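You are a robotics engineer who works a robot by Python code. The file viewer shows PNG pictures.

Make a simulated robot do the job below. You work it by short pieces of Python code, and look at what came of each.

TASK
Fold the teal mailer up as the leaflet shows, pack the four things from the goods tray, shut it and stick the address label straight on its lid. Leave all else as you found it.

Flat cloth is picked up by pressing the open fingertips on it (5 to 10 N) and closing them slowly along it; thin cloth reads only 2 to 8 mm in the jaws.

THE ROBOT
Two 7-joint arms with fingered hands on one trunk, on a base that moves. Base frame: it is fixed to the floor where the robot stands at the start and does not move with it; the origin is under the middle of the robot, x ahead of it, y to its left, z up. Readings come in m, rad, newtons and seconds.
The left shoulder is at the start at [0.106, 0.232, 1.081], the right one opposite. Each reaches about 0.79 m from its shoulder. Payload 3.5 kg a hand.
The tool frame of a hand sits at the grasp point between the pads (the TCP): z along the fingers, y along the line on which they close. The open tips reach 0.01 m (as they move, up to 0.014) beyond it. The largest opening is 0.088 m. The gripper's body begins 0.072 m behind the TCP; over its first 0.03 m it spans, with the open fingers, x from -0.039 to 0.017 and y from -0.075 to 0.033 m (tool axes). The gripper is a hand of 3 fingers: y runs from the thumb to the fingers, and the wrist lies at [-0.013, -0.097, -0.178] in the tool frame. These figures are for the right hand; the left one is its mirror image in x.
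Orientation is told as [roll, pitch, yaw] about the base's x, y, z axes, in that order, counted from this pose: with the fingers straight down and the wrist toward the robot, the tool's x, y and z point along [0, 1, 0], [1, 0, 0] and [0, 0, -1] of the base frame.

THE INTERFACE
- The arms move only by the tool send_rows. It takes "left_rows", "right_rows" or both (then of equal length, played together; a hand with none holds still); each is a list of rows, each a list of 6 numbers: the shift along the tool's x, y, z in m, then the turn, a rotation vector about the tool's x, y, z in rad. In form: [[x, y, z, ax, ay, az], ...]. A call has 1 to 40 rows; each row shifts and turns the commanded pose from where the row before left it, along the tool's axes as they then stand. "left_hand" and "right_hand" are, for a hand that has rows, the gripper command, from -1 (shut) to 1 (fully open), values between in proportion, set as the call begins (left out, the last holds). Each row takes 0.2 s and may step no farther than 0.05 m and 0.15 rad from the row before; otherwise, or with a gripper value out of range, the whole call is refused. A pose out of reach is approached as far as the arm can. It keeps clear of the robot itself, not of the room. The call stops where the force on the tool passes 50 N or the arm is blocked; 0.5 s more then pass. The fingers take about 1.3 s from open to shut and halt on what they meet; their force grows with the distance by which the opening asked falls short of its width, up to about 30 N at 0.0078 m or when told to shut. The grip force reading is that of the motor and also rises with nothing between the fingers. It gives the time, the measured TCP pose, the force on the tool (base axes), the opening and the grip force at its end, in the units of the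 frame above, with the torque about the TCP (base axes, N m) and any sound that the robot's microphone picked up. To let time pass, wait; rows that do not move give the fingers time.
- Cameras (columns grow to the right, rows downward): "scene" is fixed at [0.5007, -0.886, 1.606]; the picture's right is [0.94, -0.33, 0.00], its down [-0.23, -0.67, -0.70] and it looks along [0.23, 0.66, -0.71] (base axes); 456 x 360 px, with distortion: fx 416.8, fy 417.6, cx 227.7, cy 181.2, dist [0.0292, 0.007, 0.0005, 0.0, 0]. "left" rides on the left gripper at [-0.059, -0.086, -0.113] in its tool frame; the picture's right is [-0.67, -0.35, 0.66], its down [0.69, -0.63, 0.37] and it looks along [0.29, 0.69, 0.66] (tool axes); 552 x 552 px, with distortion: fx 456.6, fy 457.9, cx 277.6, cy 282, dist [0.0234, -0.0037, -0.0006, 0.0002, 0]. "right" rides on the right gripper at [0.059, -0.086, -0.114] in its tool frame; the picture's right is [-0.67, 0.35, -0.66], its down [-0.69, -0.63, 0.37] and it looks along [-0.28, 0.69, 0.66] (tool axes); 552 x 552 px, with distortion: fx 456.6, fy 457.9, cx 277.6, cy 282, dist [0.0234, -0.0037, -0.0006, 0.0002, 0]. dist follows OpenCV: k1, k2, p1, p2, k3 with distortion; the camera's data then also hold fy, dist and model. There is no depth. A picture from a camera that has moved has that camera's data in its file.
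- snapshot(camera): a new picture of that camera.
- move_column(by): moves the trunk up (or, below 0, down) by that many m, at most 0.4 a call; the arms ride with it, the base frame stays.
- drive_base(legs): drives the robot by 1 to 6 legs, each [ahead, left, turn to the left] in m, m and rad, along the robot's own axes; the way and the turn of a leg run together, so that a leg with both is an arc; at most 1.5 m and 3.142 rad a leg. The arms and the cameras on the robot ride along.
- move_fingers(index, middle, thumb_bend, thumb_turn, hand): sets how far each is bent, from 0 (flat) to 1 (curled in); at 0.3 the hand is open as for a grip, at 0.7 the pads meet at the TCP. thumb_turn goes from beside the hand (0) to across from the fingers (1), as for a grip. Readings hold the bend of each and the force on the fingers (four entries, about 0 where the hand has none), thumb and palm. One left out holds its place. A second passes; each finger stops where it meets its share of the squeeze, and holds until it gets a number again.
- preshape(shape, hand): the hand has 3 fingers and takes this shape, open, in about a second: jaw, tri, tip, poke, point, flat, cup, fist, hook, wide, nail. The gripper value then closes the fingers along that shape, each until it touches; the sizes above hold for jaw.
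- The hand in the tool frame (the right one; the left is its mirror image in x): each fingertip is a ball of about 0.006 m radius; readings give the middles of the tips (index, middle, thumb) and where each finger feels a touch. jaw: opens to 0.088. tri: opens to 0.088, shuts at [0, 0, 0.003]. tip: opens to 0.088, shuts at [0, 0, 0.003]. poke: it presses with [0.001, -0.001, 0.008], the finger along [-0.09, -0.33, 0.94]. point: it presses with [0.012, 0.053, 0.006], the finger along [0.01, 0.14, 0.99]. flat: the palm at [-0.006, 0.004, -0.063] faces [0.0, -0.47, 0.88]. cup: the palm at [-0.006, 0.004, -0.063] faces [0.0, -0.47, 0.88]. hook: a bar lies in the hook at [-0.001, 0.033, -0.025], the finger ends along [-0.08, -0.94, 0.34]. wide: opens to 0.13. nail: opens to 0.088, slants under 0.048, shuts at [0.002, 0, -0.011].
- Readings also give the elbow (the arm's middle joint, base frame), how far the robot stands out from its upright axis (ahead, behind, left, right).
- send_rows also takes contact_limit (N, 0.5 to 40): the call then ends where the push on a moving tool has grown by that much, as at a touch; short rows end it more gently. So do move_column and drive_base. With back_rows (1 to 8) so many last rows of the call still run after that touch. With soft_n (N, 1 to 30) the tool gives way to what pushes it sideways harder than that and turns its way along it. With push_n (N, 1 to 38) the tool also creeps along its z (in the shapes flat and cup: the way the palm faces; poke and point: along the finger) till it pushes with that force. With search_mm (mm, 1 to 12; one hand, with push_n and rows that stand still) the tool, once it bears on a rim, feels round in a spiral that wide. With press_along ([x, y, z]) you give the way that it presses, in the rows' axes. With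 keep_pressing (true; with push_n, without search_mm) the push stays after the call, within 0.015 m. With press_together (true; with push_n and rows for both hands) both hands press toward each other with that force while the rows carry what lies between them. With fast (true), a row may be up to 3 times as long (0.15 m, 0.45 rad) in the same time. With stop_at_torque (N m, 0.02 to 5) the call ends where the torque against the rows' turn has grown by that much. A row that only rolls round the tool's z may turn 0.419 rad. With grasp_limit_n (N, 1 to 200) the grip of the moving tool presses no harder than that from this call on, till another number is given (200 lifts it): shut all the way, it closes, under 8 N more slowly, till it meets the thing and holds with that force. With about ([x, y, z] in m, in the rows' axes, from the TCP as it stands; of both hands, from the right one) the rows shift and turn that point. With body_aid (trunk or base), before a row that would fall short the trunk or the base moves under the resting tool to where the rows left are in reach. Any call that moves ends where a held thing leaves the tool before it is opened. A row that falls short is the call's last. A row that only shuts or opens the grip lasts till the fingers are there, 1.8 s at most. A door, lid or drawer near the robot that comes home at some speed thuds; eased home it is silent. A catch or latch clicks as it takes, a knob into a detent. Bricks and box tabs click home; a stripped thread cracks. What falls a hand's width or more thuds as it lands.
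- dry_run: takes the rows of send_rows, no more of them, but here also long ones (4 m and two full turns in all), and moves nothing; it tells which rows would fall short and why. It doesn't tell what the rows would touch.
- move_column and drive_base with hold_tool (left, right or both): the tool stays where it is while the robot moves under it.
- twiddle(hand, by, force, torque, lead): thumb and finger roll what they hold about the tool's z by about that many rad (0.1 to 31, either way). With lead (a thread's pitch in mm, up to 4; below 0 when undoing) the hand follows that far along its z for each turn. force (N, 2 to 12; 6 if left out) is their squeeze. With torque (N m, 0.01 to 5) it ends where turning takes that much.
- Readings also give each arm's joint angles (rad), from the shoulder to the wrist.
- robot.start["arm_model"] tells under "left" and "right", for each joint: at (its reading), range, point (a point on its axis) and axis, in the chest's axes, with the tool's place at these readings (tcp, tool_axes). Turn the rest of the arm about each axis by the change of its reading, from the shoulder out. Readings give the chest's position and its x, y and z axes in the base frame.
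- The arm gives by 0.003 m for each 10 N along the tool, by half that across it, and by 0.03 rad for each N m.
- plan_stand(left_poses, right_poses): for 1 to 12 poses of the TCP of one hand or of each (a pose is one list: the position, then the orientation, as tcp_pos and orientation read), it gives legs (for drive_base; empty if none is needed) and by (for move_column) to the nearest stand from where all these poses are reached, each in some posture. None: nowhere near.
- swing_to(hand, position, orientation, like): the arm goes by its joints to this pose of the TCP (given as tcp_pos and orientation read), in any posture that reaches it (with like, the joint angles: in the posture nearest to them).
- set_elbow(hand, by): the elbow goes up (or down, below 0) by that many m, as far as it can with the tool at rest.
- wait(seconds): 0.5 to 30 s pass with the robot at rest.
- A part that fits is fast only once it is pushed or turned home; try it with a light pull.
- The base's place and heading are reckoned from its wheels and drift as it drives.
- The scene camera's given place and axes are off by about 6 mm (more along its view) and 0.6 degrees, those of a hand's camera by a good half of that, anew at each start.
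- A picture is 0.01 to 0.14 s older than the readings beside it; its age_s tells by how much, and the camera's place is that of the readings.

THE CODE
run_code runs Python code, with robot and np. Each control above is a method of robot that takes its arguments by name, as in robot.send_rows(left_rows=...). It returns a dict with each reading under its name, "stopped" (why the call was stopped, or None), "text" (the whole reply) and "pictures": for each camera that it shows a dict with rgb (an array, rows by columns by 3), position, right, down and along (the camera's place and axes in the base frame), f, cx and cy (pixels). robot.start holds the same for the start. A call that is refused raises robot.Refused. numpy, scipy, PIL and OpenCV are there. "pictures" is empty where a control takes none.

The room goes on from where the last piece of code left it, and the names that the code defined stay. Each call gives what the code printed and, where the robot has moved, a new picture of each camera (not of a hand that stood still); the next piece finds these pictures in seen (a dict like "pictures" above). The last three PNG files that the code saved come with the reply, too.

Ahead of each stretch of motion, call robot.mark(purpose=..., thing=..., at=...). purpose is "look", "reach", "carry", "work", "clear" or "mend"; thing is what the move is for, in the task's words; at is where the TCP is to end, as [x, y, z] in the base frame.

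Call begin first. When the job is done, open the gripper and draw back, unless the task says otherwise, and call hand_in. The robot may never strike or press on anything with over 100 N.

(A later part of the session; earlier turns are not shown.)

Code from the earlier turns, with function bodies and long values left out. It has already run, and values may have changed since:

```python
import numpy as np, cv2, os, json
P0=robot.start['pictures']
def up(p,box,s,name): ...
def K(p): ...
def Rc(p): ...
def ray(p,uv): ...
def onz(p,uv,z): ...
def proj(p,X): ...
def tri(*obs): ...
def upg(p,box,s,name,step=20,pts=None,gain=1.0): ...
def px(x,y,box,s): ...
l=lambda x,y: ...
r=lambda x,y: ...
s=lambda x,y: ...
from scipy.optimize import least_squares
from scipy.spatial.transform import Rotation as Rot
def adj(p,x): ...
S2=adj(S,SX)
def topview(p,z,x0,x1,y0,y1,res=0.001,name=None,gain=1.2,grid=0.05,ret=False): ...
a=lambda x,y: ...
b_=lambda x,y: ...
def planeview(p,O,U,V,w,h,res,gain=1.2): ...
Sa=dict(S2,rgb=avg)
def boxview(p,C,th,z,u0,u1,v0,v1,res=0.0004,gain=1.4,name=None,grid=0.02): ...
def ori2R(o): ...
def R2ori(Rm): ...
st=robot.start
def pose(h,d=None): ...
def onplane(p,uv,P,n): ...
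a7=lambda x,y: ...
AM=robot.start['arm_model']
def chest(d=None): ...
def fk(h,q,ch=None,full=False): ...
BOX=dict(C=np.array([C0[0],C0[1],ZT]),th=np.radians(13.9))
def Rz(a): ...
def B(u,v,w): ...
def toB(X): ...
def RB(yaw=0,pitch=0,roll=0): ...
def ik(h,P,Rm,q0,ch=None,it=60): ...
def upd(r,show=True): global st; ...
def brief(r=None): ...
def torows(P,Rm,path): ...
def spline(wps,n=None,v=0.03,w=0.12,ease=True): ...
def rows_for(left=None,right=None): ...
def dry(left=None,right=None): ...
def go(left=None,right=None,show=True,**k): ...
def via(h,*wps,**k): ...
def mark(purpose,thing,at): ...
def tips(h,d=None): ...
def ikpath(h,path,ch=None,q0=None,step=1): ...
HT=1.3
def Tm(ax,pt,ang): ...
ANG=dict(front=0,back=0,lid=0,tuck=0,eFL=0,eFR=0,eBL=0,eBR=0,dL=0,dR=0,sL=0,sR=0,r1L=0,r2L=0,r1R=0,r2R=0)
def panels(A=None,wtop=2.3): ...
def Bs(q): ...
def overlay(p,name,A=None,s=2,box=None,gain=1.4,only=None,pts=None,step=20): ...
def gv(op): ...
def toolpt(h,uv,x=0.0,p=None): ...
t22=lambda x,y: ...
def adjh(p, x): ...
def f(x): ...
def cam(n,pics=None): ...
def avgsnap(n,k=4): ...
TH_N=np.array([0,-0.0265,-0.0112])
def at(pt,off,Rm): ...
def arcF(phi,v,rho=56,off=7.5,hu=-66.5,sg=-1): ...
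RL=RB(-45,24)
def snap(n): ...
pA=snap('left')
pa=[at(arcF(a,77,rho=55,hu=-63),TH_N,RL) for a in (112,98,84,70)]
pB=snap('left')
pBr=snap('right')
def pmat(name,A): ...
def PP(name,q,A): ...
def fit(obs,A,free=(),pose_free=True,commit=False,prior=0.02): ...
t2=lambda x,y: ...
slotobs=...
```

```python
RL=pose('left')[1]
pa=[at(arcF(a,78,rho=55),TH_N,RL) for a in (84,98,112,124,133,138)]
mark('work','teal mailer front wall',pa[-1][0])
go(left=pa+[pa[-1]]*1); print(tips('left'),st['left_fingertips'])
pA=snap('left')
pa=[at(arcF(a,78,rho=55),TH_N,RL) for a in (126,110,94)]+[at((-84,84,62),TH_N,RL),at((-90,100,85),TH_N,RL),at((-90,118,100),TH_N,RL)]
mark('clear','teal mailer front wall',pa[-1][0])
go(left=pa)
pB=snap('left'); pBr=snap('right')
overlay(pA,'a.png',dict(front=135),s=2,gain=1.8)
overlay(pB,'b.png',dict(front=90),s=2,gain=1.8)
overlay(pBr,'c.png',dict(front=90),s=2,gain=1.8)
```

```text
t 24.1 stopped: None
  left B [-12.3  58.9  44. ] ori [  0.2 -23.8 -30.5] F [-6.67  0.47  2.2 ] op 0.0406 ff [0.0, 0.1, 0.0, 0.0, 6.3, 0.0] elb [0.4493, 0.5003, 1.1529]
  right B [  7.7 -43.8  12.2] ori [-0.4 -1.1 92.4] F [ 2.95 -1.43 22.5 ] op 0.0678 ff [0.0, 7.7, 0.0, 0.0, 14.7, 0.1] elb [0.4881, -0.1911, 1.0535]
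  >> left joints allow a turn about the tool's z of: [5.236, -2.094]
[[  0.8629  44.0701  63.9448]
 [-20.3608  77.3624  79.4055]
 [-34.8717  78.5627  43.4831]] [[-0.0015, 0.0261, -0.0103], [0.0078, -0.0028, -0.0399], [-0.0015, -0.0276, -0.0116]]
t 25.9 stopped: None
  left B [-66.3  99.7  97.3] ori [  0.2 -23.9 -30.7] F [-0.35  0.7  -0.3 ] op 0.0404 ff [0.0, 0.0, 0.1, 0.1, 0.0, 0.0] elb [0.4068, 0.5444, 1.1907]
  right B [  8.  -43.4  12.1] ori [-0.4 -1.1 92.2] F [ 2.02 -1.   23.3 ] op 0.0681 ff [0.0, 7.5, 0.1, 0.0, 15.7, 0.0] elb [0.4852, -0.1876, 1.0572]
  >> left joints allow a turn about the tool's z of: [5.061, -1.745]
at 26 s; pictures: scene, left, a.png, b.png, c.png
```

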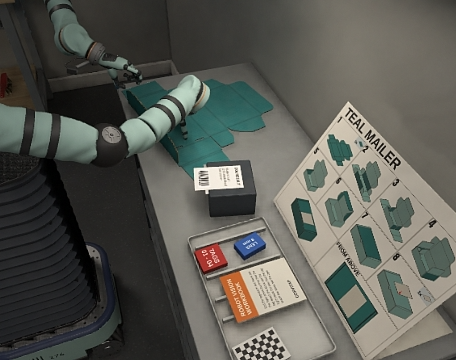

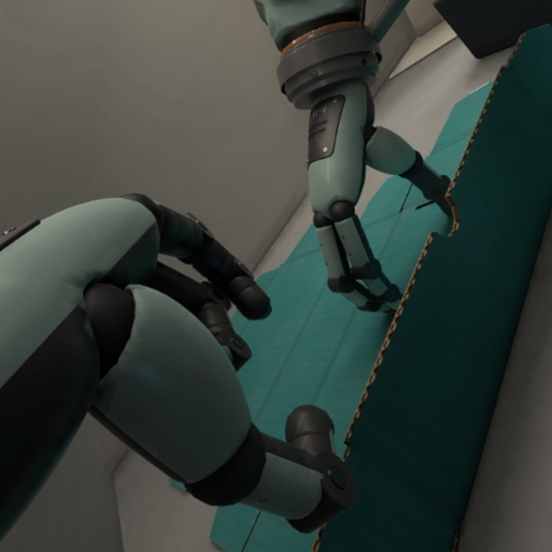

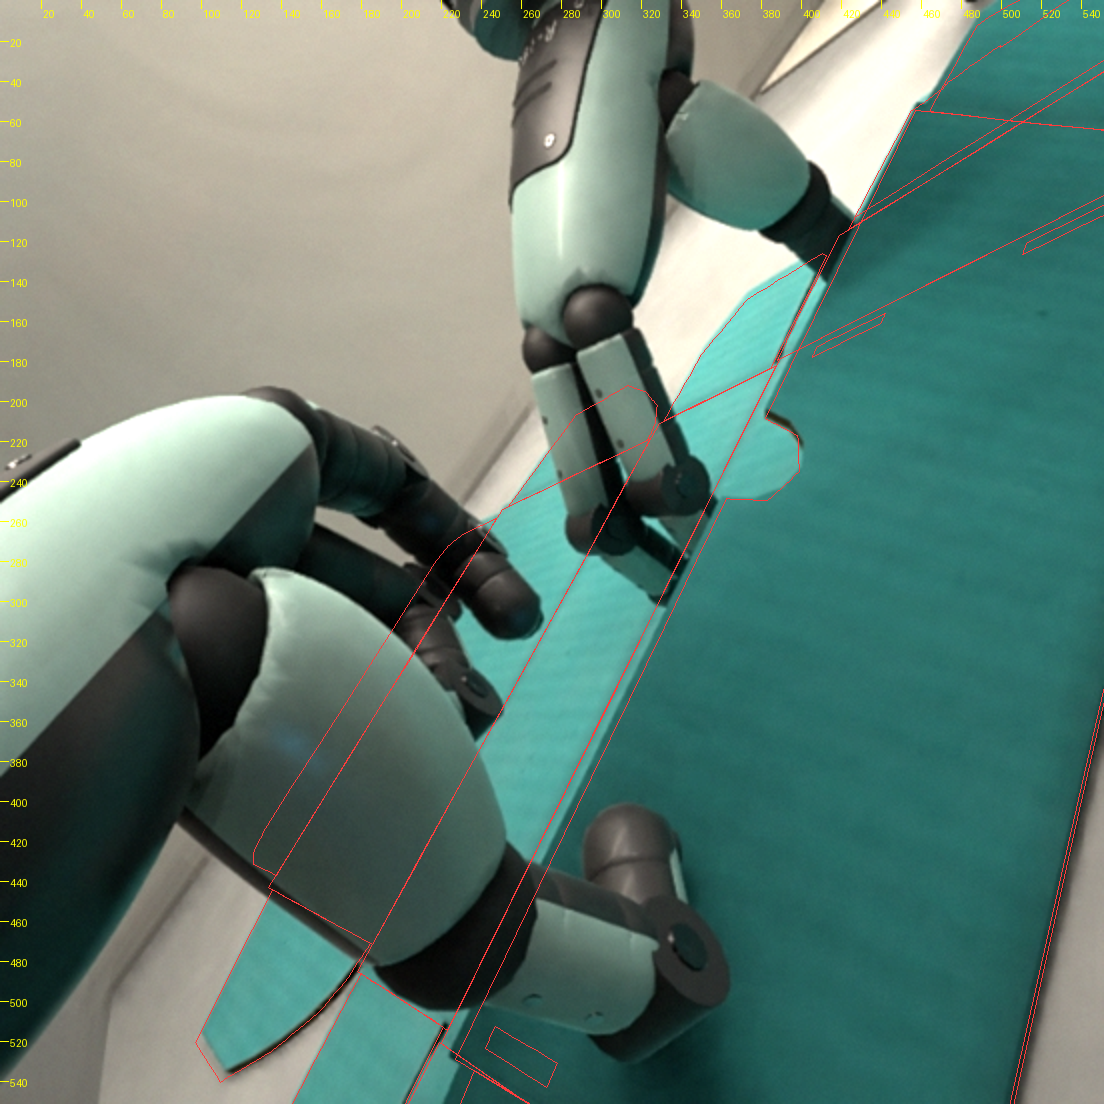

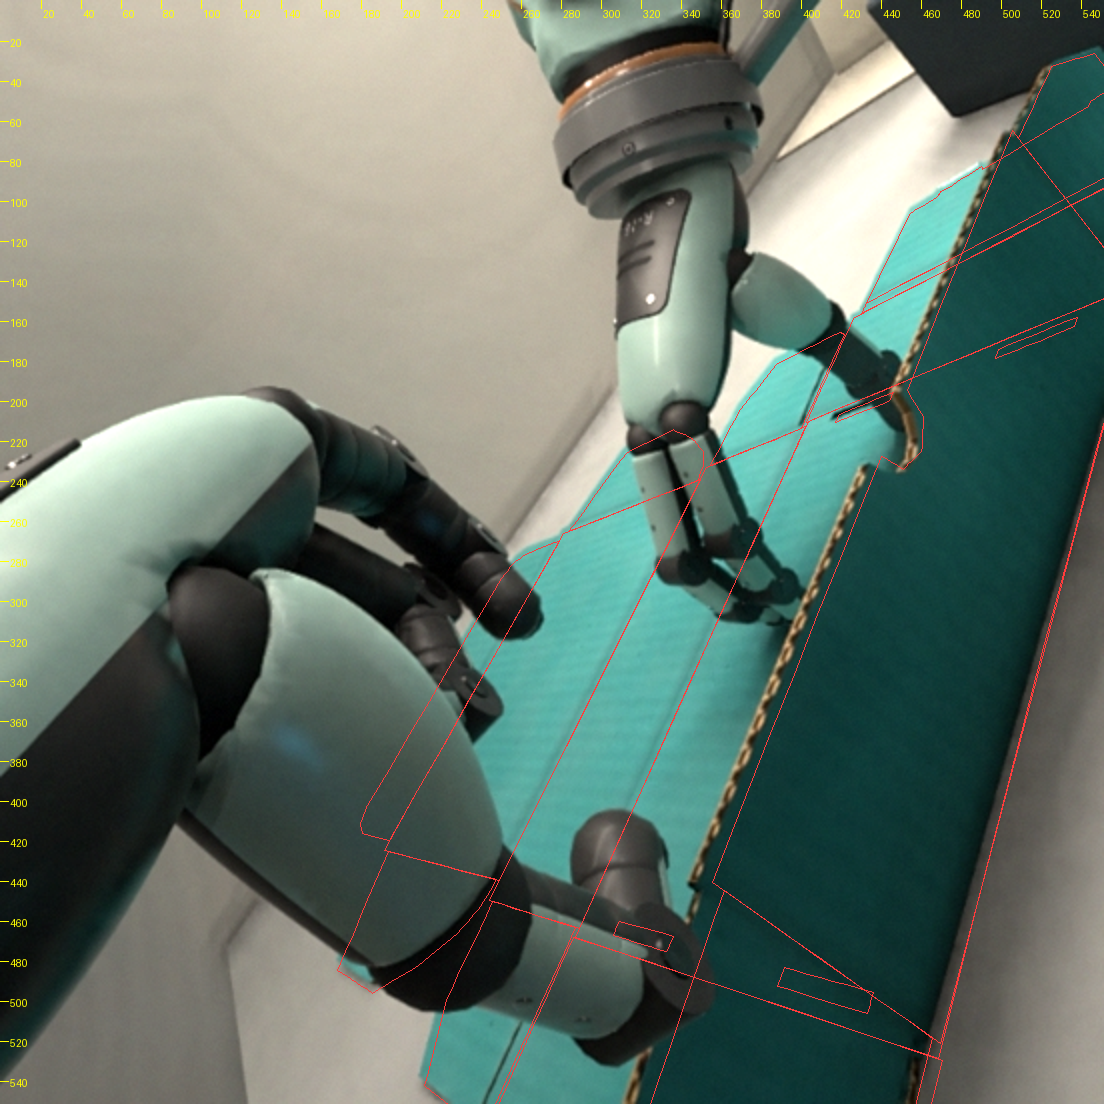

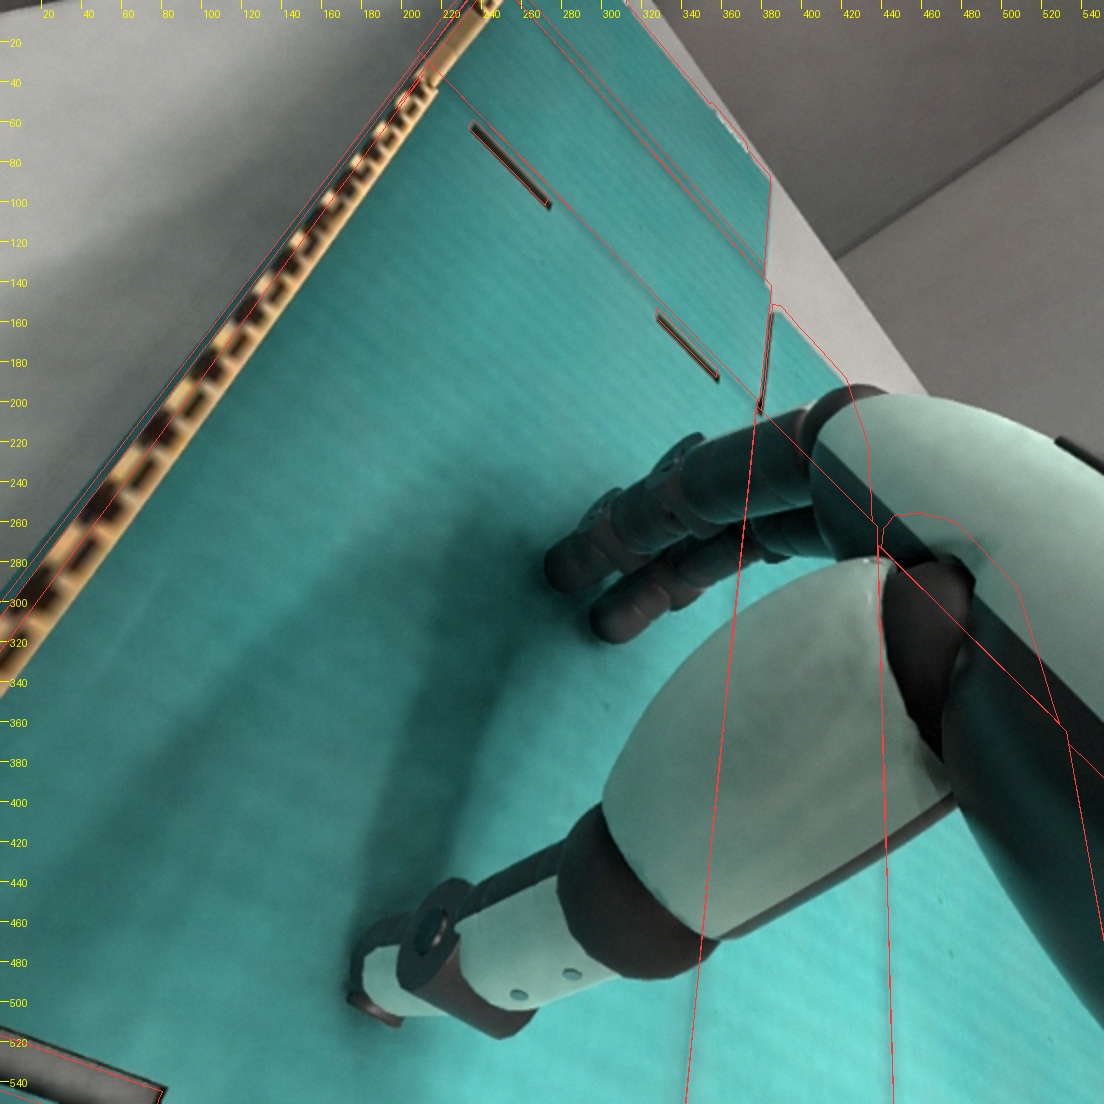

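```python
def chest_at(bx,by,col,hd=0.0):
    f=col/0.11; pit=np.radians(14.2-8.2*f); x=0.0455-0.0395*f
    return np.array([bx,by,1.0657+0.117*f])+Rz(hd)@np.array([x,0,0]),Rz(hd)@Rot.from_euler('y',pit).as_matrix()
def best_ik(h,P,Rm,ch,q0s):
    out=[]
    for q0 in q0s:
        q,e1,e2,el=ik(h,P,Rm,q0,ch,80); rg=np.array(AM[h]['range'])
        out.append((e1+0.2*e2,np.min(np.minimum(q-rg[:,0],rg[:,1]-q)),q,el))
    out.sort(key=lambda o:(round(o[0],3),-o[1])); return out[0]
BOXsave=dict(BOX)
IF_L=np.array([-0.014,0.089,-0.016])
Q0=[[1.0,1.2,-0.8,1.5,2.2,-1.4,-0.8],[1.1,0.8,-1.0,1.6,1.6,-1.2,0.0]]
for Cx,Cy,th in[(0.665,0.21,18)]:
  BOX=dict(C=np.array([Cx,Cy,0.8402]),th=np.radians(th))
  keys=[('left','under',*at((118,165,-8),IF_L,RB(-90,28))),('left','in',*at((120,90,7),IF_L,RB(-90,25))),('left','90',*at((74,90,56),IF_L,RB(-95,0))),('left','135',*at((33,85,46),IF_L,RB(-100,-10))),
   ('left','earB',*at((74,155,40),IF_L,RB(-90,5))),('left','earF',*at((-74,155,40),IF_L,RB(-90,5))),('left','earF2',*at((-25,78,40),IF_L,RB(-90,0))),('left','sidetip',*at((0,240,-8),IF_L,RB(-90,28))),('left','pinch',B(0,108,30),RB(-90,0)),('left','pinch30',B(0,90,60),RB(-90,30)),
   ('right','hold',B(-10,-45,12),RB(80,0,0)),('right','hold25',B(-10,-45,12),RB(80,0,25)),('right','hold-25',B(-10,-45,12),RB(80,0,-25))]
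  for stand in[(0.21,0.2,0.03),(0.21,0.26,0.03),(0.2,0.22,0.11)]:
    print('stand',stand); ch=chest_at(*stand)
    for h,nm,P,Rm in keys:
        e,m,q,el=best_ik(h,P,Rm,ch,Q0); print('  ',h,nm,round(e,3),round(m,2),np.round(q,2),np.round(el,2), np.round(toB(P+Rm@np.array([0,-0.097,-0.178]))))
BOX=BOXsave
print('table left edge',onz(cam('left',P0),[l(62,1098),l(116,1287)],0.8402))
```

```text
stand (0.21, 0.2, 0.03)
   left under 0.0 0.28 [ 0.53  1.06 -0.46  1.43  2.58 -1.16 -1.17] [0.4  0.68 0.95] [132. 405.  48.]
   left in 0.0 0.51 [ 0.68  1.01 -0.57  1.53  2.35 -1.02 -0.96] [0.44 0.67 0.95] [134. 327.  75.]
   left 90 0.0 0.67 [ 1.02  1.24 -0.76  1.84  2.15 -1.28 -0.3 ] [0.47 0.68 1.05] [104. 274. 218.]
   left 135 0.0 0.56 [ 1.15  1.23 -0.88  1.96  2.11 -1.43 -0.11] [0.49 0.67 1.07] [ 74. 235. 238.]
   left earB 0.0 0.62 [ 0.72  1.42 -0.63  1.9   2.24 -1.07 -0.55] [0.4  0.72 1.06] [ 88. 354. 185.]
   left earF 0.0 0.04 [ 0.44  1.77 -0.61  2.47  1.93 -0.58 -0.4 ] [0.34 0.73 1.14] [-60. 354. 185.]
   left earF2 0.0 0.22 [ 0.89  1.35 -0.79  2.3   1.78 -1.06  0.11] [0.43 0.71 1.05] [-11. 264. 202.]
   left sidetip 0.0 0.11 [-0.03  1.3  -0.22  1.82  2.75 -1.01 -1.43] [0.28 0.73 1.  ] [ 14. 480.  48.]
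   left pinch 0.0 0.32 [ 1.05  1.14 -0.87  2.19  1.72 -1.18  0.27] [0.49 0.67 1.03] [  0. 205. 208.]
   left pinch30 0.0 0.31 [ 0.65  1.15 -0.57  2.21  1.81 -0.67 -0.29] [0.42 0.69 0.98] [ -0. 263. 166.]
   right hold 0.0 0.73 [ 1.21  0.79 -0.95  1.78  2.01 -1.36 -0.24] [ 0.55 -0.18  1.  ] [ -27. -141.  190.]
   right hold25 0.0 0.36 [ 1.31  0.66 -1.03  1.38  2.5  -1.68 -0.19] [ 0.57 -0.13  1.01] [  47. -154.  173.]
   right hold-25 0.0 0.42 [ 1.07  0.88 -0.93  2.09  1.43 -1.13 -0.21] [ 0.52 -0.21  0.99] [-101. -127.  173.]
stand (0.21, 0.26, 0.03)
   left under 0.0 0.45 [ 0.56  1.01 -0.52  1.56  2.41 -1.   -1.08] [0.41 0.73 0.94] [132. 405.  48.]
   left in 0.0 0.71 [ 0.73  0.92 -0.63  1.6   2.16 -0.91 -0.82] [0.45 0.71 0.94] [134. 327.  75.]
   left 90 0.0 0.64 [ 1.1   1.11 -0.83  1.87  2.01 -1.27 -0.12] [0.5  0.72 1.04] [104. 274. 218.]
   left 135 0.0 0.56 [ 1.24  1.08 -0.94  1.95  2.02 -1.44  0.07] [0.52 0.7  1.06] [ 74. 235. 238.]
   left earB 0.0 0.53 [ 0.83  1.31 -0.7   1.98  2.04 -1.05 -0.31] [0.43 0.76 1.04] [ 88. 354. 185.]
   left earF 0.019 0.02 [ 0.45  1.34 -0.45  2.49  1.63 -1.05  0.15] [0.37 0.78 1.02] [-60. 354. 185.]
   left earF2 0.0 0.22 [ 1.02  1.15 -0.88  2.3   1.63 -1.18  0.37] [0.48 0.73 1.03] [-11. 264. 202.]
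   left sidetip 0.0 0.31 [ 0.05  1.28 -0.34  1.97  2.56 -0.81 -1.34] [0.3  0.79 0.99] [ 14. 480.  48.]
   left pinch 0.0 0.36 [ 1.15  0.95 -0.95  2.15  1.61 -1.26  0.46] [0.53 0.68 1.02] [  0. 205. 208.]
   left pinch30 0.0 0.3 [ 0.78  0.97 -0.68  2.21  1.48 -0.73  0.03] [0.46 0.71 0.95] [ -0. 263. 166.]
   right hold 0.0 0.68 [ 1.14  0.95 -0.9   1.83  2.11 -1.38 -0.36] [ 0.52 -0.16  1.01] [ -27. -141.  190.]
   right hold25 0.0 0.29 [ 1.27  0.8  -1.01  1.44  2.57 -1.72 -0.25] [ 0.56 -0.11  1.02] [  47. -154.  173.]
   right hold-25 0.0 0.37 [ 0.96  1.05 -0.84  2.14  1.56 -1.06 -0.4 ] [ 0.49 -0.19  1.  ] [-101. -127.  173.]
stand (0.2, 0.22, 0.11)
   left under 0.0 0.31 [ 0.59  0.76 -0.55  0.97  2.55 -1.28 -1.36] [0.41 0.64 0.99] [132. 405.  48.]
   left in 0.0 0.51 [ 0.68  0.71 -0.63  1.08  2.36 -1.11 -1.2 ] [0.43 0.62 1.  ] [134. 327.  75.]
   left 90 0.0 0.85 [ 0.91  0.99 -0.88  1.58  2.01 -1.19 -0.47] [0.45 0.67 1.09] [104. 274. 218.]
   left 135 0.0 0.81 [ 1.01  0.99 -0.99  1.71  1.93 -1.32 -0.26] [0.47 0.66 1.1 ] [ 74. 235. 238.]
   left earB 0.0 0.78 [ 0.68  1.13 -0.78  1.64  2.08 -1.05 -0.66] [0.4  0.7  1.08] [ 88. 354. 185.]
   left earF 0.0 0.28 [ 0.46  1.36 -0.84  2.23  1.62 -0.72 -0.3 ] [0.34 0.74 1.11] [-60. 354. 185.]
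   left earF2 0.0 0.48 [ 0.76  1.08 -0.94  2.03  1.59 -1.01 -0.02] [0.42 0.69 1.08] [-11. 264. 202.]
   left sidetip 0.0 0.25 [ 0.14  1.03 -0.46  1.51  2.61 -1.09 -1.46] [0.29 0.71 1.01] [ 14. 480.  48.]
   left pinch 0.0 0.59 [ 0.89  0.91 -0.99  1.92  1.56 -1.08  0.08] [0.46 0.65 1.06] [  0. 205. 208.]
   left pinch30 0.0 0.6 [ 0.57  0.9  -0.73  1.92  1.83 -0.66 -0.59] [0.39 0.67 1.01] [ -0. 263. 166.]
   right hold 0.0 0.88 [ 1.02  0.67 -1.    1.49  1.98 -1.29 -0.56] [ 0.5  -0.14  1.05] [ -27. -141.  190.]
   right hold25 0.0 0.39 [ 1.16  0.47 -1.06  0.96  2.47 -1.73 -0.49] [ 0.53 -0.07  1.07] [  47. -154.  173.]
   right hold-25 0.0 0.69 [ 0.84  0.77 -0.96  1.82  1.41 -0.97 -0.58] [ 0.46 -0.18  1.03] [-101. -127.  173.]
table left edge [[0.6418 0.391  0.8402]
 [0.5608 0.39   0.8402]]
at 26 s; pictures: none, as the robot has not moved
```

```python
print(onz(S2,[(55,150),(50,98),(0,135)],0.0))
upg(cam('scene'),(0,0,130,200),6,'a.png',gain=2.2)
upg(Sa,(0,0,130,200),6,'b.png',gain=2.2)
print(st['robot x, y, heading'],st['stands out'])
```

```text
[[ 0.181   1.1955  0.    ]
 [ 0.1802  1.7602  0.    ]
 [-0.1199  1.4422  0.    ]]
[0.1568, 0.0711, 0.01] [0.62, 0.261, 0.542, 0.339]
at 26 s; pictures: a.png, b.png
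```

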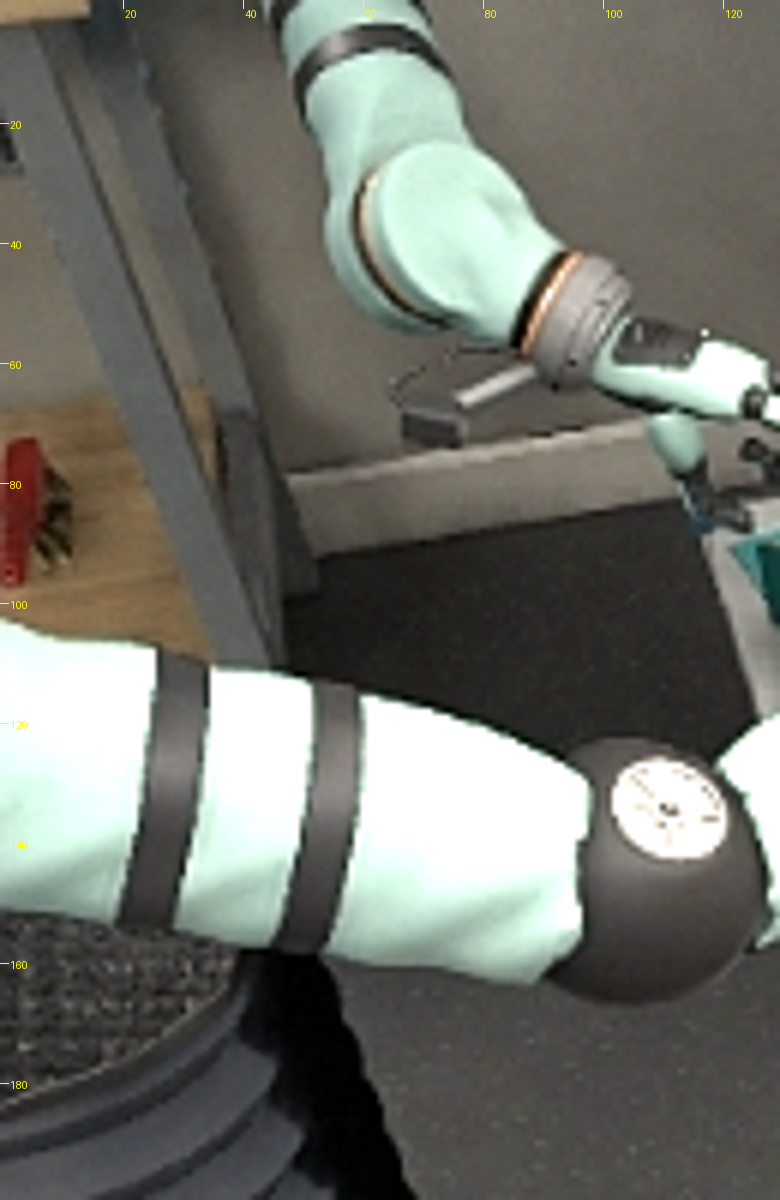

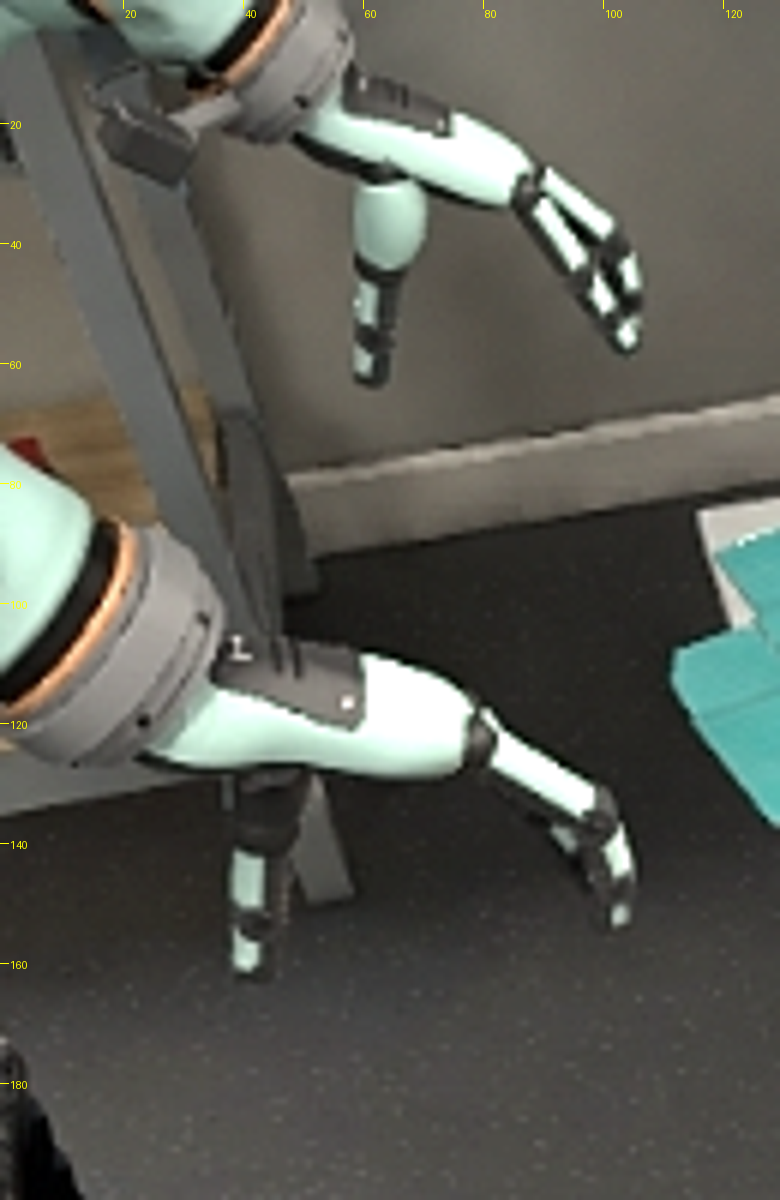

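```python
mark('reach','teal mailer back wall',pose('left')[0]+[0.043,0.15,0])
upd(robot.drive_base(legs=[[0.044,0.148,-0.01]],hold_tool='right')); print(st['robot x, y, heading'],st['right_joint angles'])
p_=snap('right'); overlay(p_,'a.png',dict(front=92),s=2,gain=1.8)
```

```text
t 29.7 stopped: None
  left B [ 11.9 228.9  97.9] ori [  0.2 -24.  -31.2] F [-0.02 -0.51  0.8 ] op 0.0404 ff [0.1, 0.0, 0.0, 0.1, 0.1, 0.0] elb [0.4575, 0.6874, 1.1908]
  right B [  9.7 -42.1  13.1] ori [-0.5 -0.7 92.4] F [ 0.13  1.82 22.3 ] op 0.069 ff [0.0, 4.1, 0.0, 0.0, 18.7, 0.0] elb [0.4773, -0.1717, 1.0444]
[0.2077, 0.2207, 0.002] [0.895, 0.74, -0.792, 1.391, 2.03, -1.426, -0.661]
at 30 s; pictures: scene, left, a.png
```

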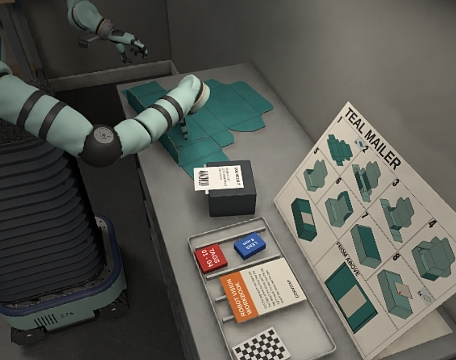

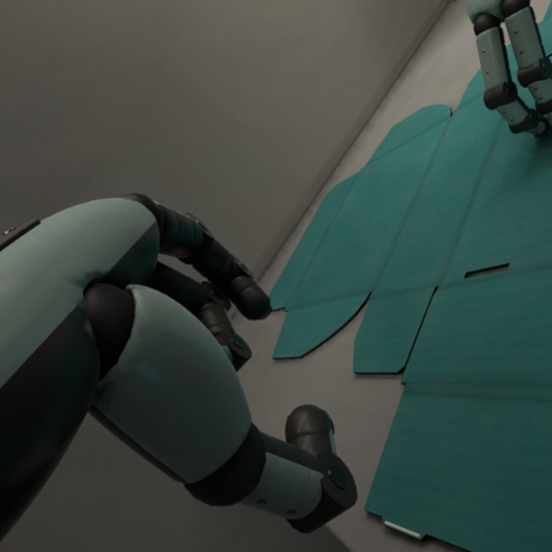

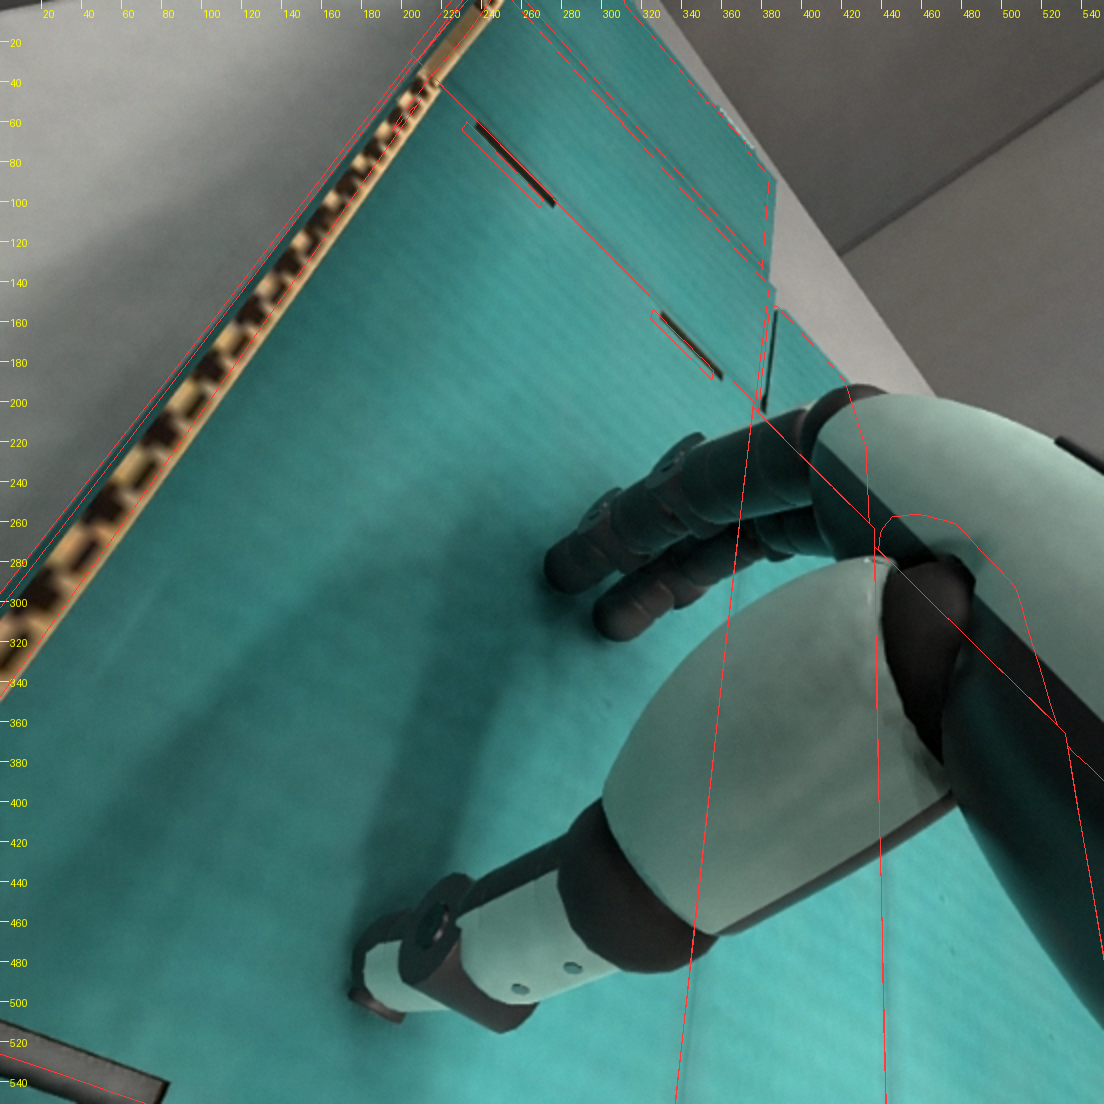

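```python
BOX['C']=B(2,2,0)
def dragpath(h,Cn,thn,n=8):
    P,Rm=pose(h); C,th=BOX['C'].copy(),BOX['th']; out=[]
    for t in np.arange(1,n+1)/n:
        t=t-0.6*np.sin(2*np.pi*t)/(2*np.pi)
        Rr=Rz((thn-th)*t); Ct=C+(np.r_[Cn,C[2]]-C)*t
        out.append((Ct+Rr@(P-C),Rr@Rm))
    return out
Cn=np.array([0.666,0.220]);thn=np.radians(18)
pa=dragpath('right',Cn,thn,9)
mark('carry','teal mailer',pa[-1][0])
rows=rows_for(right=pa)['right_rows']
rows=[[0,0,-0.003,0,0,0]]+rows
upd(robot.send_rows(right_rows=rows,push_n=11,keep_pressing=True))
BOX['C']=np.r_[Cn,BOX['C'][2]];BOX['th']=thn
brief(); print(tips('right'))
pR=snap('right'); pL=snap('left'); overlay(pR,'a.png',dict(front=92),s=2,gain=1.8); overlay(pL,'b.png',dict(front=92),s=2,gain=1.8)
```

```text
t 32.2 stopped: None
  left B [ 10.4 225.4  98.1] ori [  0.3 -23.8 -31.1] F [0.02 0.51 0.7 ] op 0.0404 ff [0.0, 0.0, 0.0, 0.1, 0.0, 0.1] elb [0.4521, 0.6871, 1.1915]
  right B [13.4 51.5 11.9] ori [-0.5 -1.  96.9] F [-1.09 -4.98 11.  ] op 0.0695 ff [0.0, 3.0, 0.0, 0.1, 7.9, 0.0] elb [0.5025, -0.1196, 1.0344]
  >> right joints allow a turn about the tool's z of: [2.618, -3.491]
t 32.2 stopped: None
  left B [ 18.3 124.3  98.1] ori [  0.3 -23.8 -31.1] F [0.06 0.51 0.7 ] op 0.0404 ff [0.0, 0.0, 0.0, 0.1, 0.0, 0.1] elb [0.4521, 0.6871, 1.1915]
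  right B [  7.6 -49.2  11.9] ori [-0.5 -1.  96.9] F [-1.48 -4.88 11.  ] op 0.0695 ff [0.0, 3.0, 0.0, 0.1, 7.9, 0.0] elb [0.5025, -0.1196, 1.0344]
  >> right joints allow a turn about the tool's z of: [2.618, -3.491]
[[ 10.9538  -7.9843   9.699 ]
 [ 24.4501 -11.4257   9.1098]
 [ -0.4991 -90.0901   7.7492]]
at 32 s; pictures: scene, right, a.png, b.png
```

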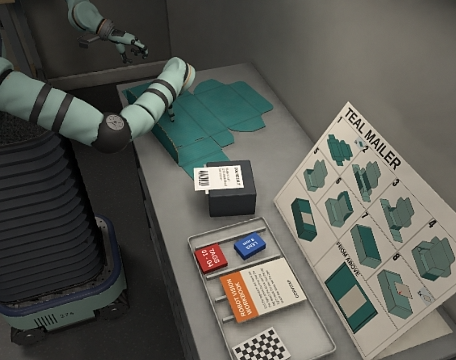

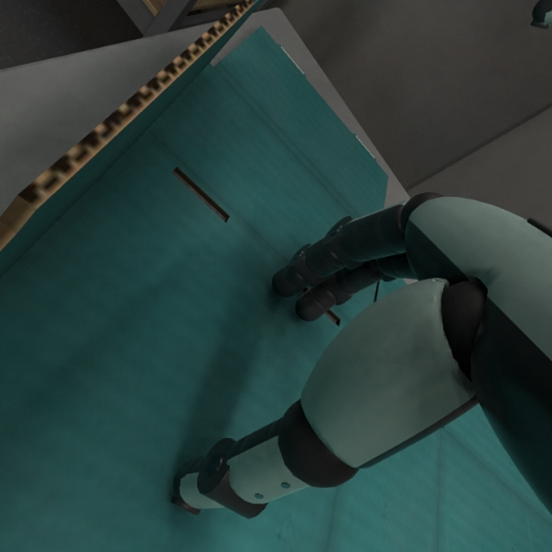

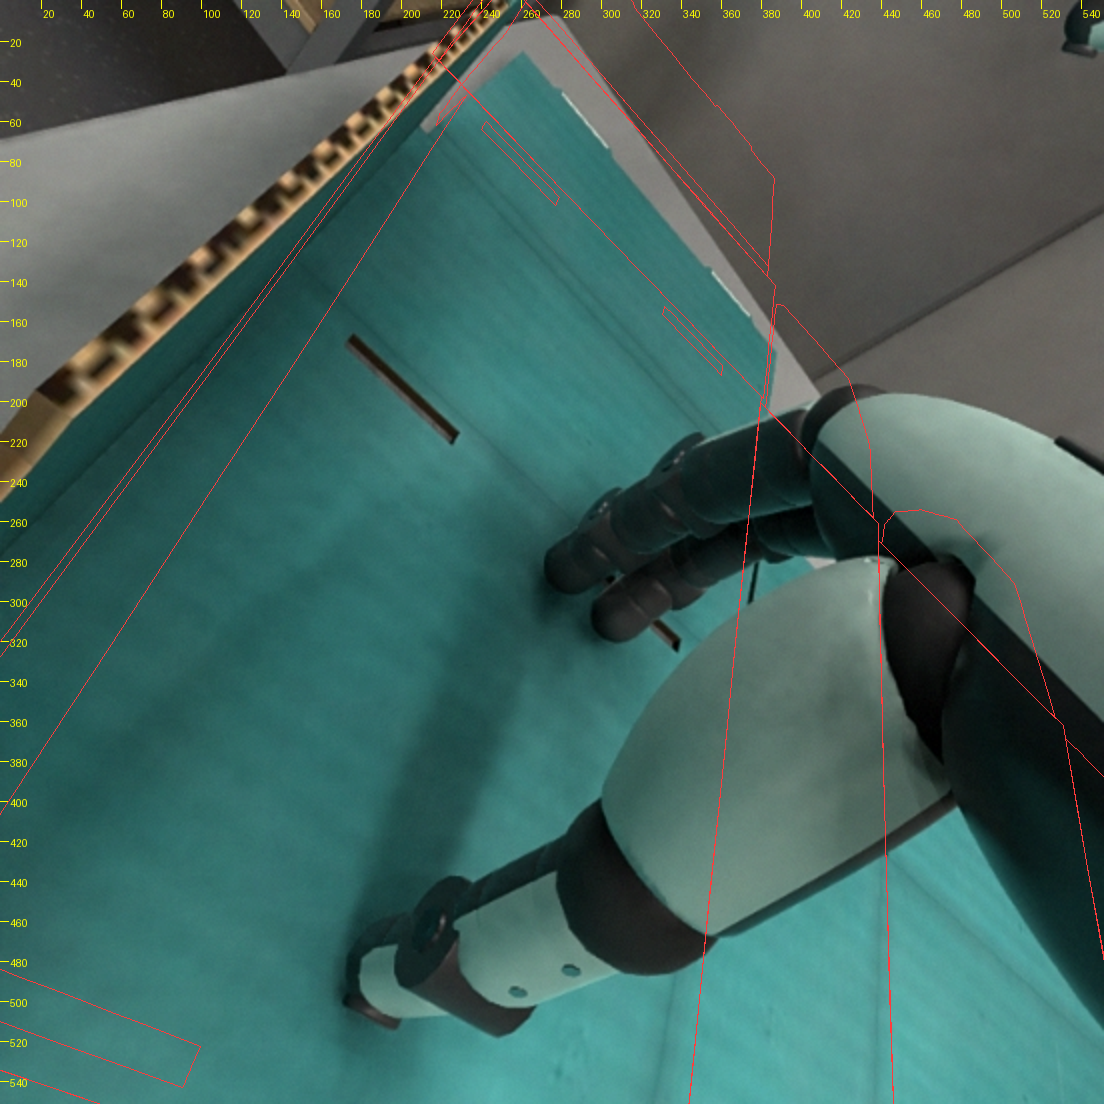

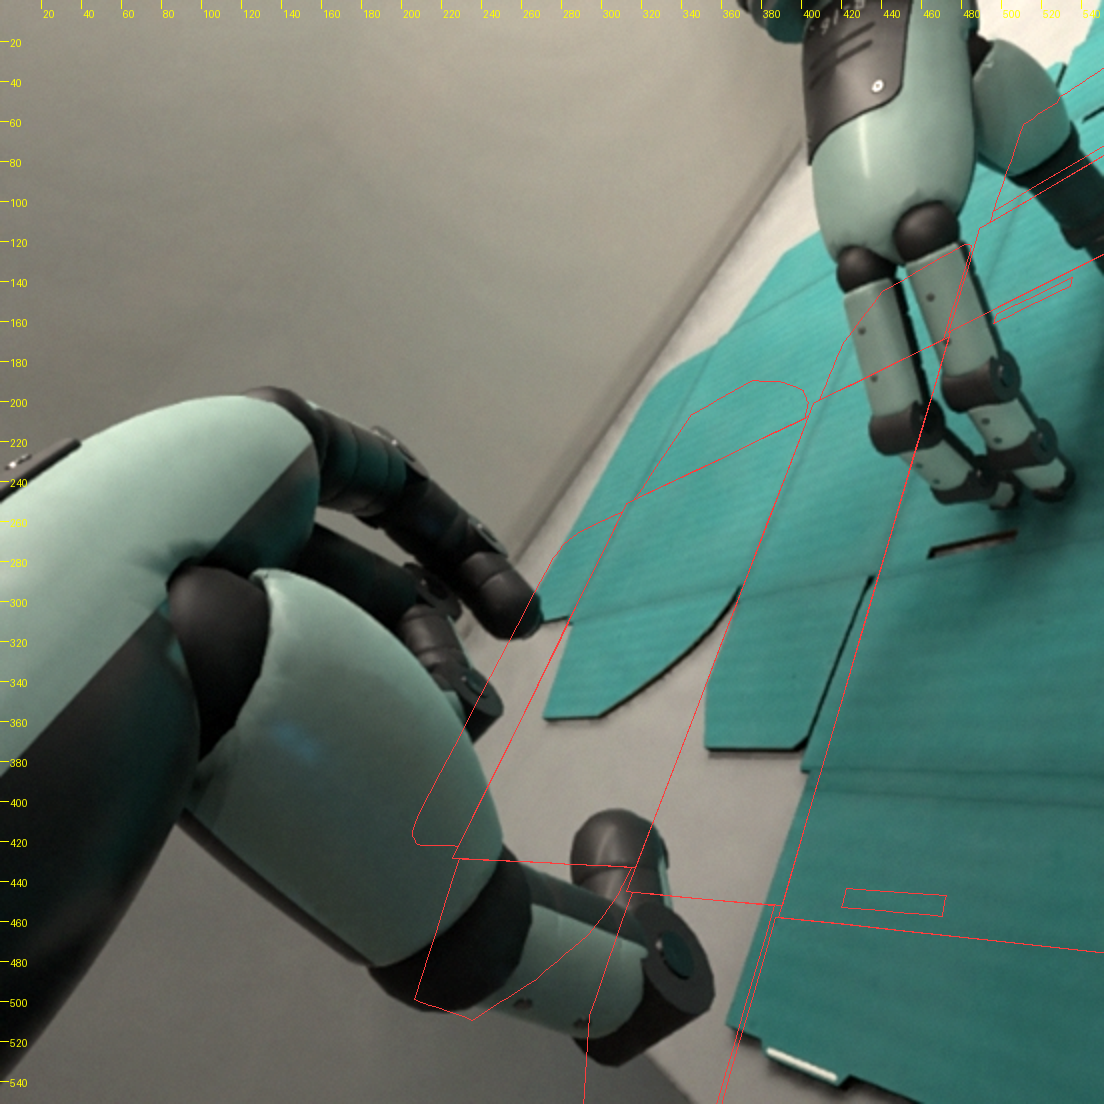

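```python
BOX['C']=np.array([0.6858,0.1199,0.8402]);BOX['th']=0.2348
A=fit([(pR,'base',(-48,106.2),t2(349,339)),(pR,'base',(-21.5,106.2),t2(455,437)),(pR,'base',(48,106.2),t2(678,645)),(pR,'i'+'L',(-60.5,246),t2(523,52)),(pL,'base',(48,106.2),t2(930,553)),(pL,'base',(21.5,106.2),t2(1016,535)),(pL,'iL',(60.5,246),t2(727,1022)),(pL,'eBL',(113,171),t2(707,747)),(pL,'dL',(233,157),t2(544,716)),(pL,'base',(68.3,110),t2(872,578))],dict(front=92),commit=True)
print(tips('right'))
P,Rm=pose('right'); Pb=toB(P)
pa=via('right',(B(2,Pb[1]-12,17),RB(84)),n=3)
mark('mend','teal mailer floor',pa[-1][0])
go(right=pa+[pa[-1]],right_hand=1.0)
upd(robot.send_rows(right_rows=[[0,0,0.004,0,0,0]]+[[0]*6]*2,push_n=9,keep_pressing=True)); print(tips('right'))
full=dragpath('right',Cn,thn,9)
mark('carry','teal mailer',full[-1][0])
rowsall=rows_for(right=full)['right_rows']
upd(robot.send_rows(right_rows=rowsall[:4],push_n=9,keep_pressing=True))
pR=snap('right'); pL=snap('left'); overlay(pR,'a.png',dict(front=92),s=2,gain=1.8); overlay(pL,'b.png',dict(front=92),s=2,gain=1.8)
```

```text
shift [ 0.31  2.16 -0.98] {} res [ 1.5  2.3 -0.6  0.9 -0.9  0.6  1.1  2.3  2.8  1.5  2.6  2.1  0.4  1.7 -0.1  0.5  0.5  0.7  1.8 -0.6]
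[[13.1831 93.0764  9.699 ]
 [26.9482 90.9517  9.1098]
 [ 9.6968 10.2489  7.7492]]
t 33.4 stopped: None
  left B [  7.8 224.9  97.5] ori [  0.2 -23.8 -31.1] F [-0.54  0.32 -0.7 ] op 0.0404 ff [0.1, 0.1, 0.0, 0.0, 0.0, 0.0] elb [0.4521, 0.6871, 1.1915]
  right B [ 0.5 42.8 13.8] ori [ 0.2 -0.6 96.6] F [-0.54 -0.6   1.5 ] op 0.08 ff [0.0, 0.0, 0.1, 0.0, 0.1, 0.0] elb [0.494, -0.1361, 1.0364]
  >> right joints allow a turn about the tool's z of: [2.793, -3.665]
t 34.5 stopped: None
  left B [  7.7 224.4  96.5] ori [  0.3 -23.8 -31.1] F [ 0.78 -0.17  0.2 ] op 0.0404 ff [0.1, 0.1, 0.0, 0.0, 0.0, 0.1] elb [0.454, 0.6863, 1.1954]
  right B [-0.1 42.6  9.5] ori [-0.2 -1.5 96.6] F [-0.69 -2.2  12.2 ] op 0.0858 ff [0.1, 11.0, 0.0, 0.0, 1.4, 0.0] elb [0.4921, -0.1353, 1.0357]
  >> right joints allow a turn about the tool's z of: [2.618, -3.491]
[[-0.6803 90.8376  7.8777]
 [13.4007 90.9019  7.7603]
 [-5.1088 -7.9404  7.0296]]
t 35.8 stopped: None
  left B [  8.6 225.5  97.4] ori [  0.2 -23.8 -31.1] F [-1.2   0.57 -0.2 ] op 0.0404 ff [0.0, 0.1, 0.0, 0.0, 0.0, 0.0] elb [0.4545, 0.6839, 1.1919]
  right B [-0.6 82.7 11.1] ori [ 0.2 -0.9 98.6] F [ 1.15 -3.12  6.7 ] op 0.0817 ff [0.1, 6.7, 0.0, 0.1, 0.5, 0.0] elb [0.5005, -0.1083, 1.0333]
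  >> right joints allow a turn about the tool's z of: [2.618, -2.443]
at 36 s; pictures: scene, right, a.png, b.png
```

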